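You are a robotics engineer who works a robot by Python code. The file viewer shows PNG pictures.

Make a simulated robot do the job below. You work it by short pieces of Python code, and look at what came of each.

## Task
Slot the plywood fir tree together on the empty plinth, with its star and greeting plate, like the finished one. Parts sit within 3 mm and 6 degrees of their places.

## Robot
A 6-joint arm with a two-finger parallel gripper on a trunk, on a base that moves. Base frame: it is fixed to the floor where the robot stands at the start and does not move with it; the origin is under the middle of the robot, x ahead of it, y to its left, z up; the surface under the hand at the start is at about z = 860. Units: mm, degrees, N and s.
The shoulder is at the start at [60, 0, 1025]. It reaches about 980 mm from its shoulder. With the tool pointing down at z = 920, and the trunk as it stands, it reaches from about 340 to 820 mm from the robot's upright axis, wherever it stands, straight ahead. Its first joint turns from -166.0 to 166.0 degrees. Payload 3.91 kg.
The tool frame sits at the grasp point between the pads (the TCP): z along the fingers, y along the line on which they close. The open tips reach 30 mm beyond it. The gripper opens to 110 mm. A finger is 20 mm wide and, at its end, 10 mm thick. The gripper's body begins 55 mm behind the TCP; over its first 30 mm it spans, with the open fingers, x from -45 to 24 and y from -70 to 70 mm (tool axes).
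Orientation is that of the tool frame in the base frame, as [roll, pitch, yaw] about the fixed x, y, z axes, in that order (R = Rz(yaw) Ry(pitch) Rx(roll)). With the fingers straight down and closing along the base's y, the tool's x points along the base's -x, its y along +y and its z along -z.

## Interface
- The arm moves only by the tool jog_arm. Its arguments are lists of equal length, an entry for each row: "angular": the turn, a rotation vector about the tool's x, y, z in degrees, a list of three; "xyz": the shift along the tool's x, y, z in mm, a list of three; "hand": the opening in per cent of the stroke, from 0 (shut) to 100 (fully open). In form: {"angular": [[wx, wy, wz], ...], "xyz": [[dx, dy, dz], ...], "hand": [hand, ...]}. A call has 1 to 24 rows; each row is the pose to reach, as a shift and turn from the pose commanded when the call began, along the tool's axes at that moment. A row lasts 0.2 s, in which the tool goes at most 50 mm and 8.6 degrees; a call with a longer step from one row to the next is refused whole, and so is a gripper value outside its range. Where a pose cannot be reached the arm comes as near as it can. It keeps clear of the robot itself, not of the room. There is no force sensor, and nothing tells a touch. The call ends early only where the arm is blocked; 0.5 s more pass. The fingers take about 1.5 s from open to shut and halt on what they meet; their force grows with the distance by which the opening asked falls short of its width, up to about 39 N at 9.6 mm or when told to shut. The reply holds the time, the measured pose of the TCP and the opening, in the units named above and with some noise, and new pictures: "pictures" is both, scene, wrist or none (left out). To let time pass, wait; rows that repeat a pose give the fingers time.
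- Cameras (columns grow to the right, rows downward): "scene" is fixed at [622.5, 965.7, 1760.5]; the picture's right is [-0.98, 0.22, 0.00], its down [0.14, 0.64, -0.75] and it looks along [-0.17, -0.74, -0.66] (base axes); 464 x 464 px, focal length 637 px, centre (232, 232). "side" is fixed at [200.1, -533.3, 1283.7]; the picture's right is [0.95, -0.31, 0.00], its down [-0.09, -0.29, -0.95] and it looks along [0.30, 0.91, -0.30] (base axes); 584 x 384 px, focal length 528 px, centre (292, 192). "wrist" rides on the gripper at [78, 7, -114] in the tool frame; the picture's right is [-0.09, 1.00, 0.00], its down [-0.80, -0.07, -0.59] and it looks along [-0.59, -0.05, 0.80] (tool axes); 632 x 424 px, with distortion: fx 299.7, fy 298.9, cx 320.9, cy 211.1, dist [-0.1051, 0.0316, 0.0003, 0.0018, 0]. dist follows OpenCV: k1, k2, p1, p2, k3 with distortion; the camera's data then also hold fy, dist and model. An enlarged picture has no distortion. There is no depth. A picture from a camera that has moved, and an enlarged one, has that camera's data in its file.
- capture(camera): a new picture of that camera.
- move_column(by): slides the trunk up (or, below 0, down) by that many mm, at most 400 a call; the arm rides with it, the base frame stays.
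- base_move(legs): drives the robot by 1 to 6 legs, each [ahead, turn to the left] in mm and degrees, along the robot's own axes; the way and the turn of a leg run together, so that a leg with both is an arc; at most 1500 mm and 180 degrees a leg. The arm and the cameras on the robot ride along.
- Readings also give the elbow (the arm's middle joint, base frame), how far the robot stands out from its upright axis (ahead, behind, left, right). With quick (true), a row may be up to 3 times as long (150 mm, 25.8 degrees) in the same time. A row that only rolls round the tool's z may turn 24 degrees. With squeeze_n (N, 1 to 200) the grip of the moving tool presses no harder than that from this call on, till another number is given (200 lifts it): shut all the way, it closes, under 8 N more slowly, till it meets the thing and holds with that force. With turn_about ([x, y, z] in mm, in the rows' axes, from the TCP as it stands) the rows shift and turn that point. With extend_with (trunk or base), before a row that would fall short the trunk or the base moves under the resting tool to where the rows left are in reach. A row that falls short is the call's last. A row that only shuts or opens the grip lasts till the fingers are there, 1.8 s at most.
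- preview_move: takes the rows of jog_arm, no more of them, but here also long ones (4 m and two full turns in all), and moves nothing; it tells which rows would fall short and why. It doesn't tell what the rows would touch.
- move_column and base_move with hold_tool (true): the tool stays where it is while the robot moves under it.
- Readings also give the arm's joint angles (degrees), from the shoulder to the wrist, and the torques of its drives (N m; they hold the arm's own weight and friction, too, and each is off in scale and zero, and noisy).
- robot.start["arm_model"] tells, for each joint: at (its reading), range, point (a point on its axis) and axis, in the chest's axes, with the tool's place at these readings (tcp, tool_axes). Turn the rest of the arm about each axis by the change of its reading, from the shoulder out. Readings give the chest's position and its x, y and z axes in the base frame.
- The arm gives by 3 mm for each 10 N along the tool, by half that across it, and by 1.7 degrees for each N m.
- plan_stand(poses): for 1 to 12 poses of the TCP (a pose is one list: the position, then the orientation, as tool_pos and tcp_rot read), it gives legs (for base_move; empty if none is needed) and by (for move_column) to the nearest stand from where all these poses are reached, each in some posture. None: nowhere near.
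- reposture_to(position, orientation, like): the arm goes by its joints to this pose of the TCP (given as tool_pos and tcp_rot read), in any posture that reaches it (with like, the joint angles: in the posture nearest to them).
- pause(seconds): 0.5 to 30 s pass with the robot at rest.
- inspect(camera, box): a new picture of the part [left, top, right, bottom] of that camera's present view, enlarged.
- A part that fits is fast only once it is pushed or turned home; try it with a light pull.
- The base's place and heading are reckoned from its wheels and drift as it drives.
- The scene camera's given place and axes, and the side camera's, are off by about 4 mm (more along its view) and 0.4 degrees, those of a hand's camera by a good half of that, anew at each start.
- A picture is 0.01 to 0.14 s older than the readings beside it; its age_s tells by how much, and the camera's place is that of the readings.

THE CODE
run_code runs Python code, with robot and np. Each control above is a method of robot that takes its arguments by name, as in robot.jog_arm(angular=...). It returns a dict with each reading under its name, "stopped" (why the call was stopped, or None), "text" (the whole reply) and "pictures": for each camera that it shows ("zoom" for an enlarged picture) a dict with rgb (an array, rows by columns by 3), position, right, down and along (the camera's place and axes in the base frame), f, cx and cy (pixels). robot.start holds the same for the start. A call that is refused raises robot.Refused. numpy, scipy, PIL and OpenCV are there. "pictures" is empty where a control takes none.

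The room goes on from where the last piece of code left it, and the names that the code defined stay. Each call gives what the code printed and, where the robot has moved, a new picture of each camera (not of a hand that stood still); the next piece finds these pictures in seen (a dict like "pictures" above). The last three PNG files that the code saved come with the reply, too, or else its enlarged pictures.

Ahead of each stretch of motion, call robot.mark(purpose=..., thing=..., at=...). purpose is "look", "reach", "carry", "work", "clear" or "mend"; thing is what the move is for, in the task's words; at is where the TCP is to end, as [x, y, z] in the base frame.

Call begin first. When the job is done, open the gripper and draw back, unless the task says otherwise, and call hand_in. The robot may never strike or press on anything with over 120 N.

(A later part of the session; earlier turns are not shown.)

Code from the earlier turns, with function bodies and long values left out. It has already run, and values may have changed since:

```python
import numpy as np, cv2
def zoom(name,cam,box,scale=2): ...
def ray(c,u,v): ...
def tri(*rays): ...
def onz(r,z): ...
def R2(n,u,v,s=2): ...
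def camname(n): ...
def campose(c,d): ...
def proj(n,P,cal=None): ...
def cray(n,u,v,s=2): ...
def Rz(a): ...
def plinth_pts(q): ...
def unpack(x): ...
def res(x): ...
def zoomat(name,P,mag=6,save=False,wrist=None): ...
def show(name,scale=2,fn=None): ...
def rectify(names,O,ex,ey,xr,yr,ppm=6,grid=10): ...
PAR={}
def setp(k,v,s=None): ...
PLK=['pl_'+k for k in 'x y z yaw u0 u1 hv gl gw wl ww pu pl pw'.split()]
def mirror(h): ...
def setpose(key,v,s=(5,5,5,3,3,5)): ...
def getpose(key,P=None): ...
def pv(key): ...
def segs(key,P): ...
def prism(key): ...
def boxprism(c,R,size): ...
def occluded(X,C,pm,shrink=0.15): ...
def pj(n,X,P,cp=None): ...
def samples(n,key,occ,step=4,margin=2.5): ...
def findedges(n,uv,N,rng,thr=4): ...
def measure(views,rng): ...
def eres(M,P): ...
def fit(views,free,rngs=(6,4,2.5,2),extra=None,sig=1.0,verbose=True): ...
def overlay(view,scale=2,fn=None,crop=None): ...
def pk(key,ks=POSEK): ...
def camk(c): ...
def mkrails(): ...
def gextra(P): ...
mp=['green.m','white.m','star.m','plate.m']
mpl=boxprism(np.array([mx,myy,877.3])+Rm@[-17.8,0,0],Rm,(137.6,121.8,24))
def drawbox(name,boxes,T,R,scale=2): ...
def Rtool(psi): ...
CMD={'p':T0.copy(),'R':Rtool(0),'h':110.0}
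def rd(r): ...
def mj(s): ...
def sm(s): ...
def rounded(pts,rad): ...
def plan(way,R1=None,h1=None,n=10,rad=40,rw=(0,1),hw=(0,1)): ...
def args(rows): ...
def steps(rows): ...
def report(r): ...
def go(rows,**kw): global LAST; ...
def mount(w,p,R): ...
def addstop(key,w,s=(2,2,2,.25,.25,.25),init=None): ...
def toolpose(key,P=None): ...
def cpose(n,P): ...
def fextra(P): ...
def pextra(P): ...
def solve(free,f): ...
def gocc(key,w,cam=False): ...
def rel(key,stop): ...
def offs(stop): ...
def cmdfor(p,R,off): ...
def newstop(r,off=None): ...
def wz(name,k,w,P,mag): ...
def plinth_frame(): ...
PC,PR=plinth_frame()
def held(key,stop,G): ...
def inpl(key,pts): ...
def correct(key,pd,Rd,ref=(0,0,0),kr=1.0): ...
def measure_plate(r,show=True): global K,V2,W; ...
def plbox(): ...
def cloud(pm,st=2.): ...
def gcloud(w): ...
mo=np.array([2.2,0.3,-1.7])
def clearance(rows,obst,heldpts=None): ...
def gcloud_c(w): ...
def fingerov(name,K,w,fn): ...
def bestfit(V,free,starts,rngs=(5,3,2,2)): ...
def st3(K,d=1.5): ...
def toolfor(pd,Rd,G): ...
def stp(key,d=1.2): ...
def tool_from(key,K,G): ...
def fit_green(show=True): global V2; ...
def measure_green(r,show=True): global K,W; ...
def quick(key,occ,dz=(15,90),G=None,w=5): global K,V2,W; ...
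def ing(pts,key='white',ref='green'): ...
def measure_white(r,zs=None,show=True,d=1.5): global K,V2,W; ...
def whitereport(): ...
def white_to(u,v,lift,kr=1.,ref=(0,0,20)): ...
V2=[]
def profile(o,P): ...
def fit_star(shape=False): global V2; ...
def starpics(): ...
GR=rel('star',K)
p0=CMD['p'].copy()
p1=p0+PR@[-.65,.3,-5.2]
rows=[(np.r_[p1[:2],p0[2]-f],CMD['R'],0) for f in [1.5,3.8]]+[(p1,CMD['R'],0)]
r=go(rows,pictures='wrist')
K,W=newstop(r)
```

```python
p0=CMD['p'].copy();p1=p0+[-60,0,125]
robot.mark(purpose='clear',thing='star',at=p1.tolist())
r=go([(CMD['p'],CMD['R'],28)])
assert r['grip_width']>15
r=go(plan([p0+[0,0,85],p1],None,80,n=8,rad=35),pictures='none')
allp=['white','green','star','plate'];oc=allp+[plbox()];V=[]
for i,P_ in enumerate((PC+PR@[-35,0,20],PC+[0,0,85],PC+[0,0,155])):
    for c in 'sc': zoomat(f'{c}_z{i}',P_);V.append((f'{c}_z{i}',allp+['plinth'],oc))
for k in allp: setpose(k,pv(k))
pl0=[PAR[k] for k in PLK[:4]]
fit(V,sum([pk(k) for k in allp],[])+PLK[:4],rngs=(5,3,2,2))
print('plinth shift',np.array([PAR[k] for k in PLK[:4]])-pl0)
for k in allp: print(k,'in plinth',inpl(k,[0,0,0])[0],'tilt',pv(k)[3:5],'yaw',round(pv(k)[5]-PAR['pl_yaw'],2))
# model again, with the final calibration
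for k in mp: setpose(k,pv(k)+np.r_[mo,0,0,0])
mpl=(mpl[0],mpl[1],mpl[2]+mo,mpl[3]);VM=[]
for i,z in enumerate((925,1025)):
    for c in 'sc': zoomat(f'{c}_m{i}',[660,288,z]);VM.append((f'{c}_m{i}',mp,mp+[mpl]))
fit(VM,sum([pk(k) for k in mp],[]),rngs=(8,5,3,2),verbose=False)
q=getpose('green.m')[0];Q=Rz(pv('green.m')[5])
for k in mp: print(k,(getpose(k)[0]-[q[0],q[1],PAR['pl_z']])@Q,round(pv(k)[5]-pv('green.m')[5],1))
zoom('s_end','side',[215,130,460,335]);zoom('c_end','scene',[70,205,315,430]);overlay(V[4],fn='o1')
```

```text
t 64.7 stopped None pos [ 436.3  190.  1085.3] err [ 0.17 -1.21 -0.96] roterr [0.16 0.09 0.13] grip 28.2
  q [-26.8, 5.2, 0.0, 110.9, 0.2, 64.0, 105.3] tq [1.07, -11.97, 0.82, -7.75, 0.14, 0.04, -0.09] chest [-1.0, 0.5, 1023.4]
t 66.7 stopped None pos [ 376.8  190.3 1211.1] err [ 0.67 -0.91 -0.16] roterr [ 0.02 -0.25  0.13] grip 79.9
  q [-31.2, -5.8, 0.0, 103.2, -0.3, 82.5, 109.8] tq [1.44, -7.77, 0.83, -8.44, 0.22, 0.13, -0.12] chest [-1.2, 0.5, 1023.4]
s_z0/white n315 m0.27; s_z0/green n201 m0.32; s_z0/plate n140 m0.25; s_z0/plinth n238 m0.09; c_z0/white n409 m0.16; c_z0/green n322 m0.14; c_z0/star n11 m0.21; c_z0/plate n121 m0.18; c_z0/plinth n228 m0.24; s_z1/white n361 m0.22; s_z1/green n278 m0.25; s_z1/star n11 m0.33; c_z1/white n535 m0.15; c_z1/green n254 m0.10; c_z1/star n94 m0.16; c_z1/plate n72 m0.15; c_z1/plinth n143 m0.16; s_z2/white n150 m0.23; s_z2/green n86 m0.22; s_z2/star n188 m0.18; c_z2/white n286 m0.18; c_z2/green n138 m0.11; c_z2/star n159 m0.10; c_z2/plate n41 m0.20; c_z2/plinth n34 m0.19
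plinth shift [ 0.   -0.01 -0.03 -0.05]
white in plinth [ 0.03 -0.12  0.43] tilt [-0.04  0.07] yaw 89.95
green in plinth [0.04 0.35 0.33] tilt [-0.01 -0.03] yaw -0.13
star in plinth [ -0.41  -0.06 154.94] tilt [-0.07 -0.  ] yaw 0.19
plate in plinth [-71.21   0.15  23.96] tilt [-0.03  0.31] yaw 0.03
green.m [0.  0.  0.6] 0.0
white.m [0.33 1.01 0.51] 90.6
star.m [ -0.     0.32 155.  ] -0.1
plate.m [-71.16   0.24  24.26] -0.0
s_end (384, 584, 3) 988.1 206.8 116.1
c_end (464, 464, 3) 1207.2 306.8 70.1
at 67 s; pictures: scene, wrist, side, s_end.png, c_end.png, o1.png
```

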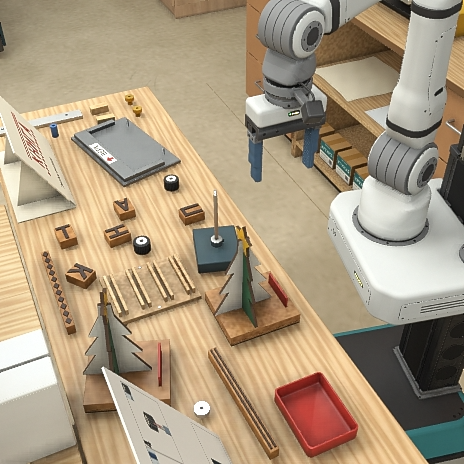

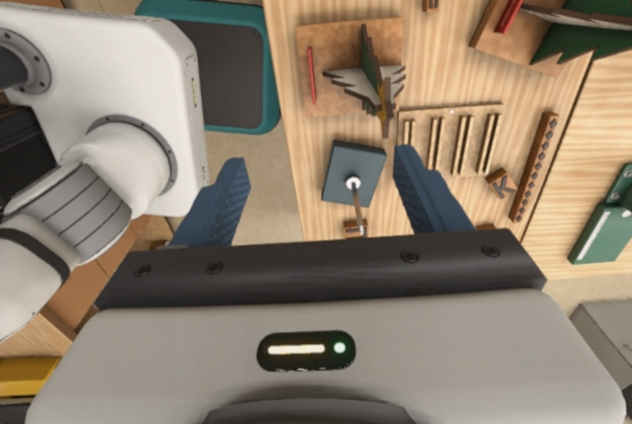

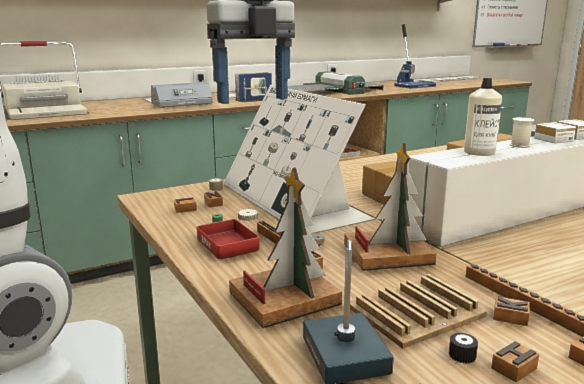

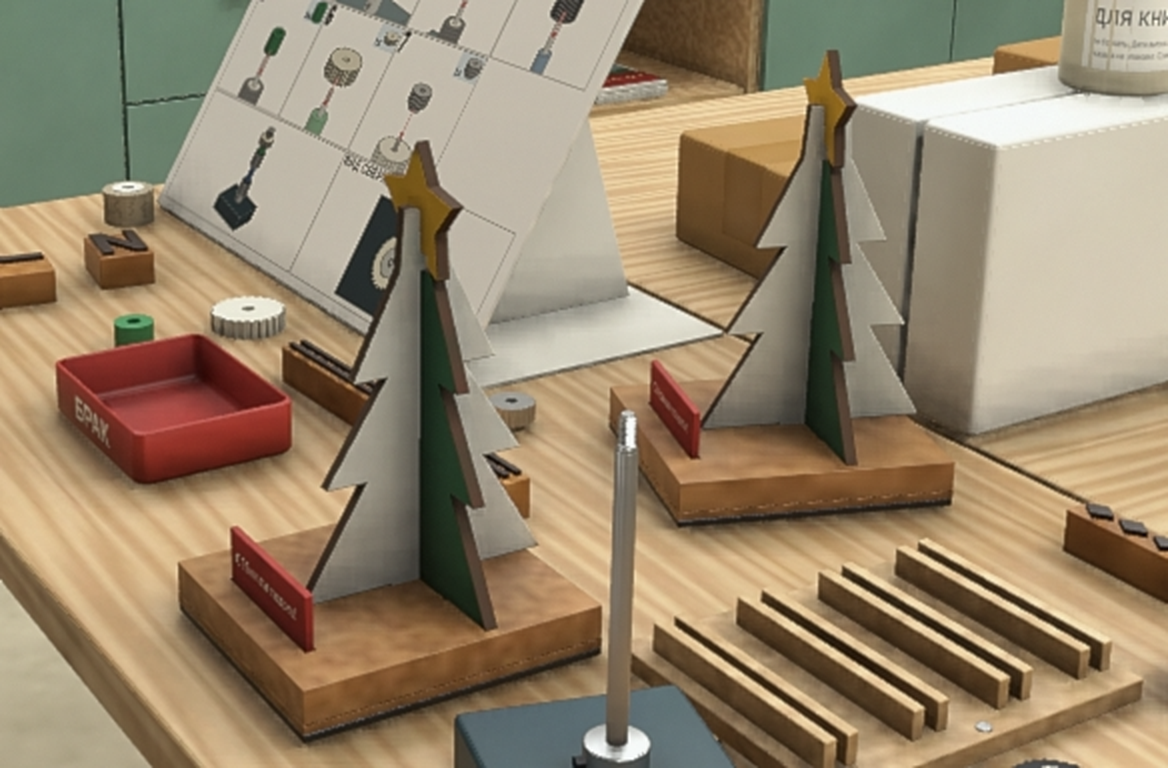

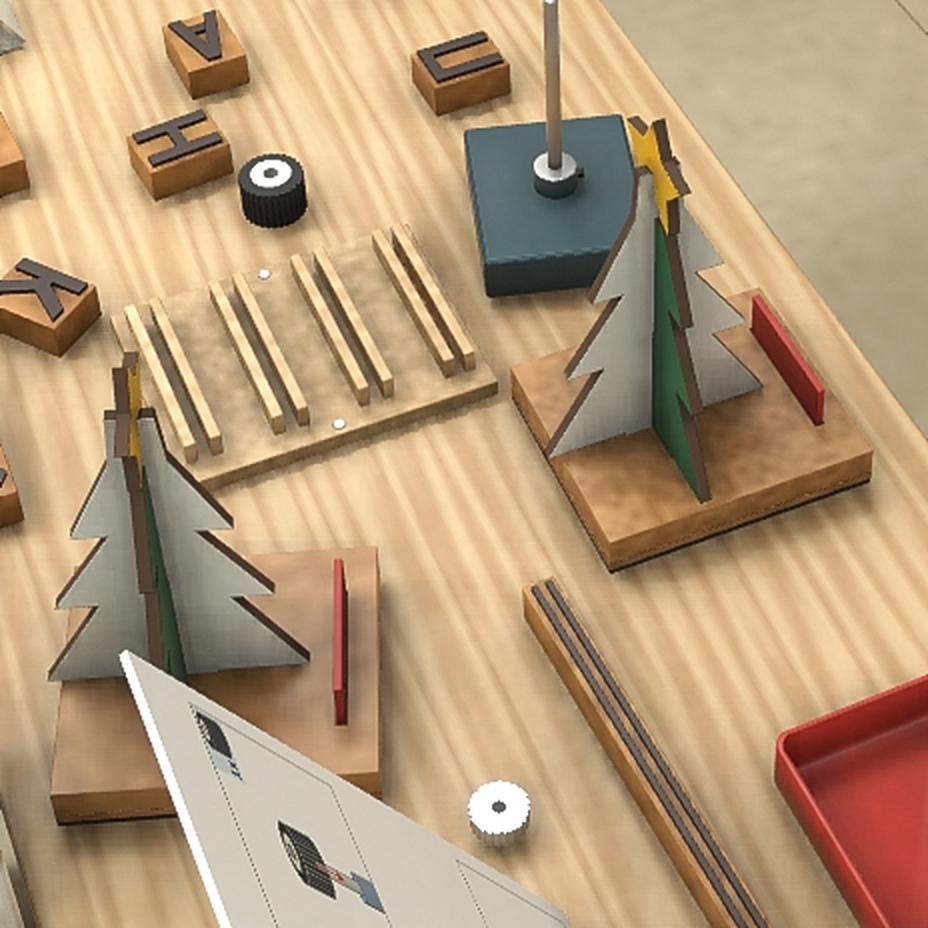

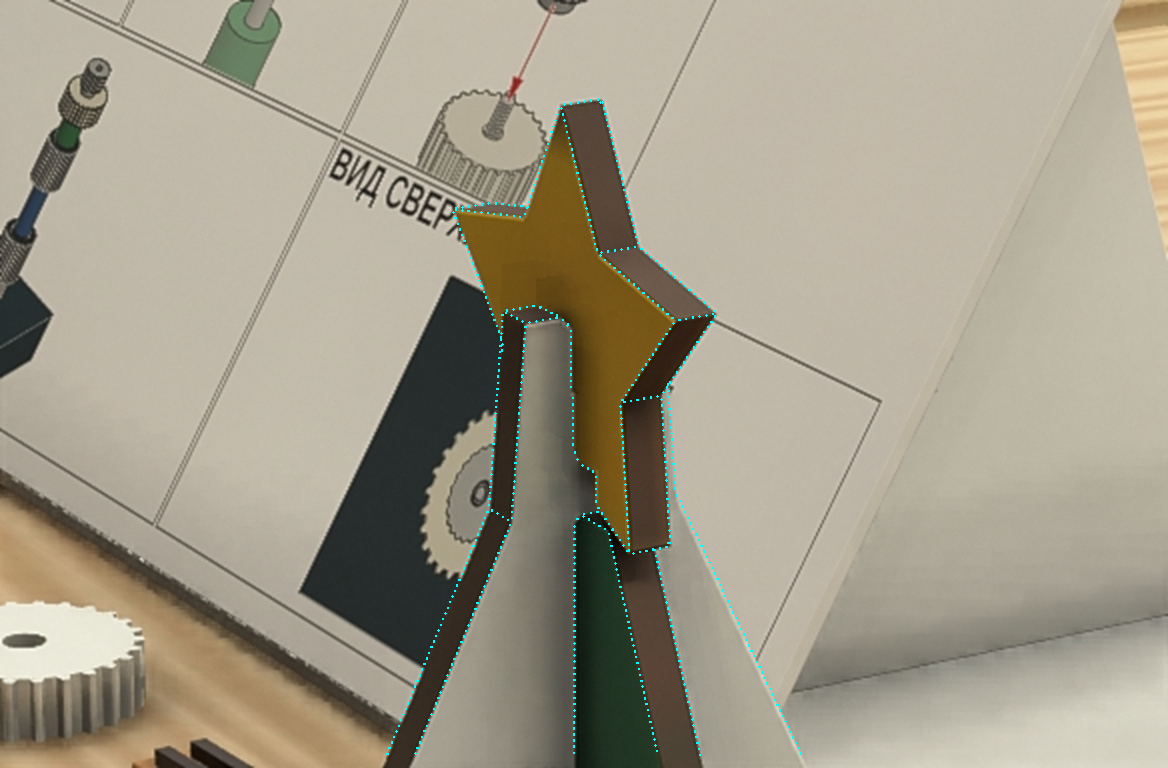

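Request:
hand_in()

```text
Handed in.
```

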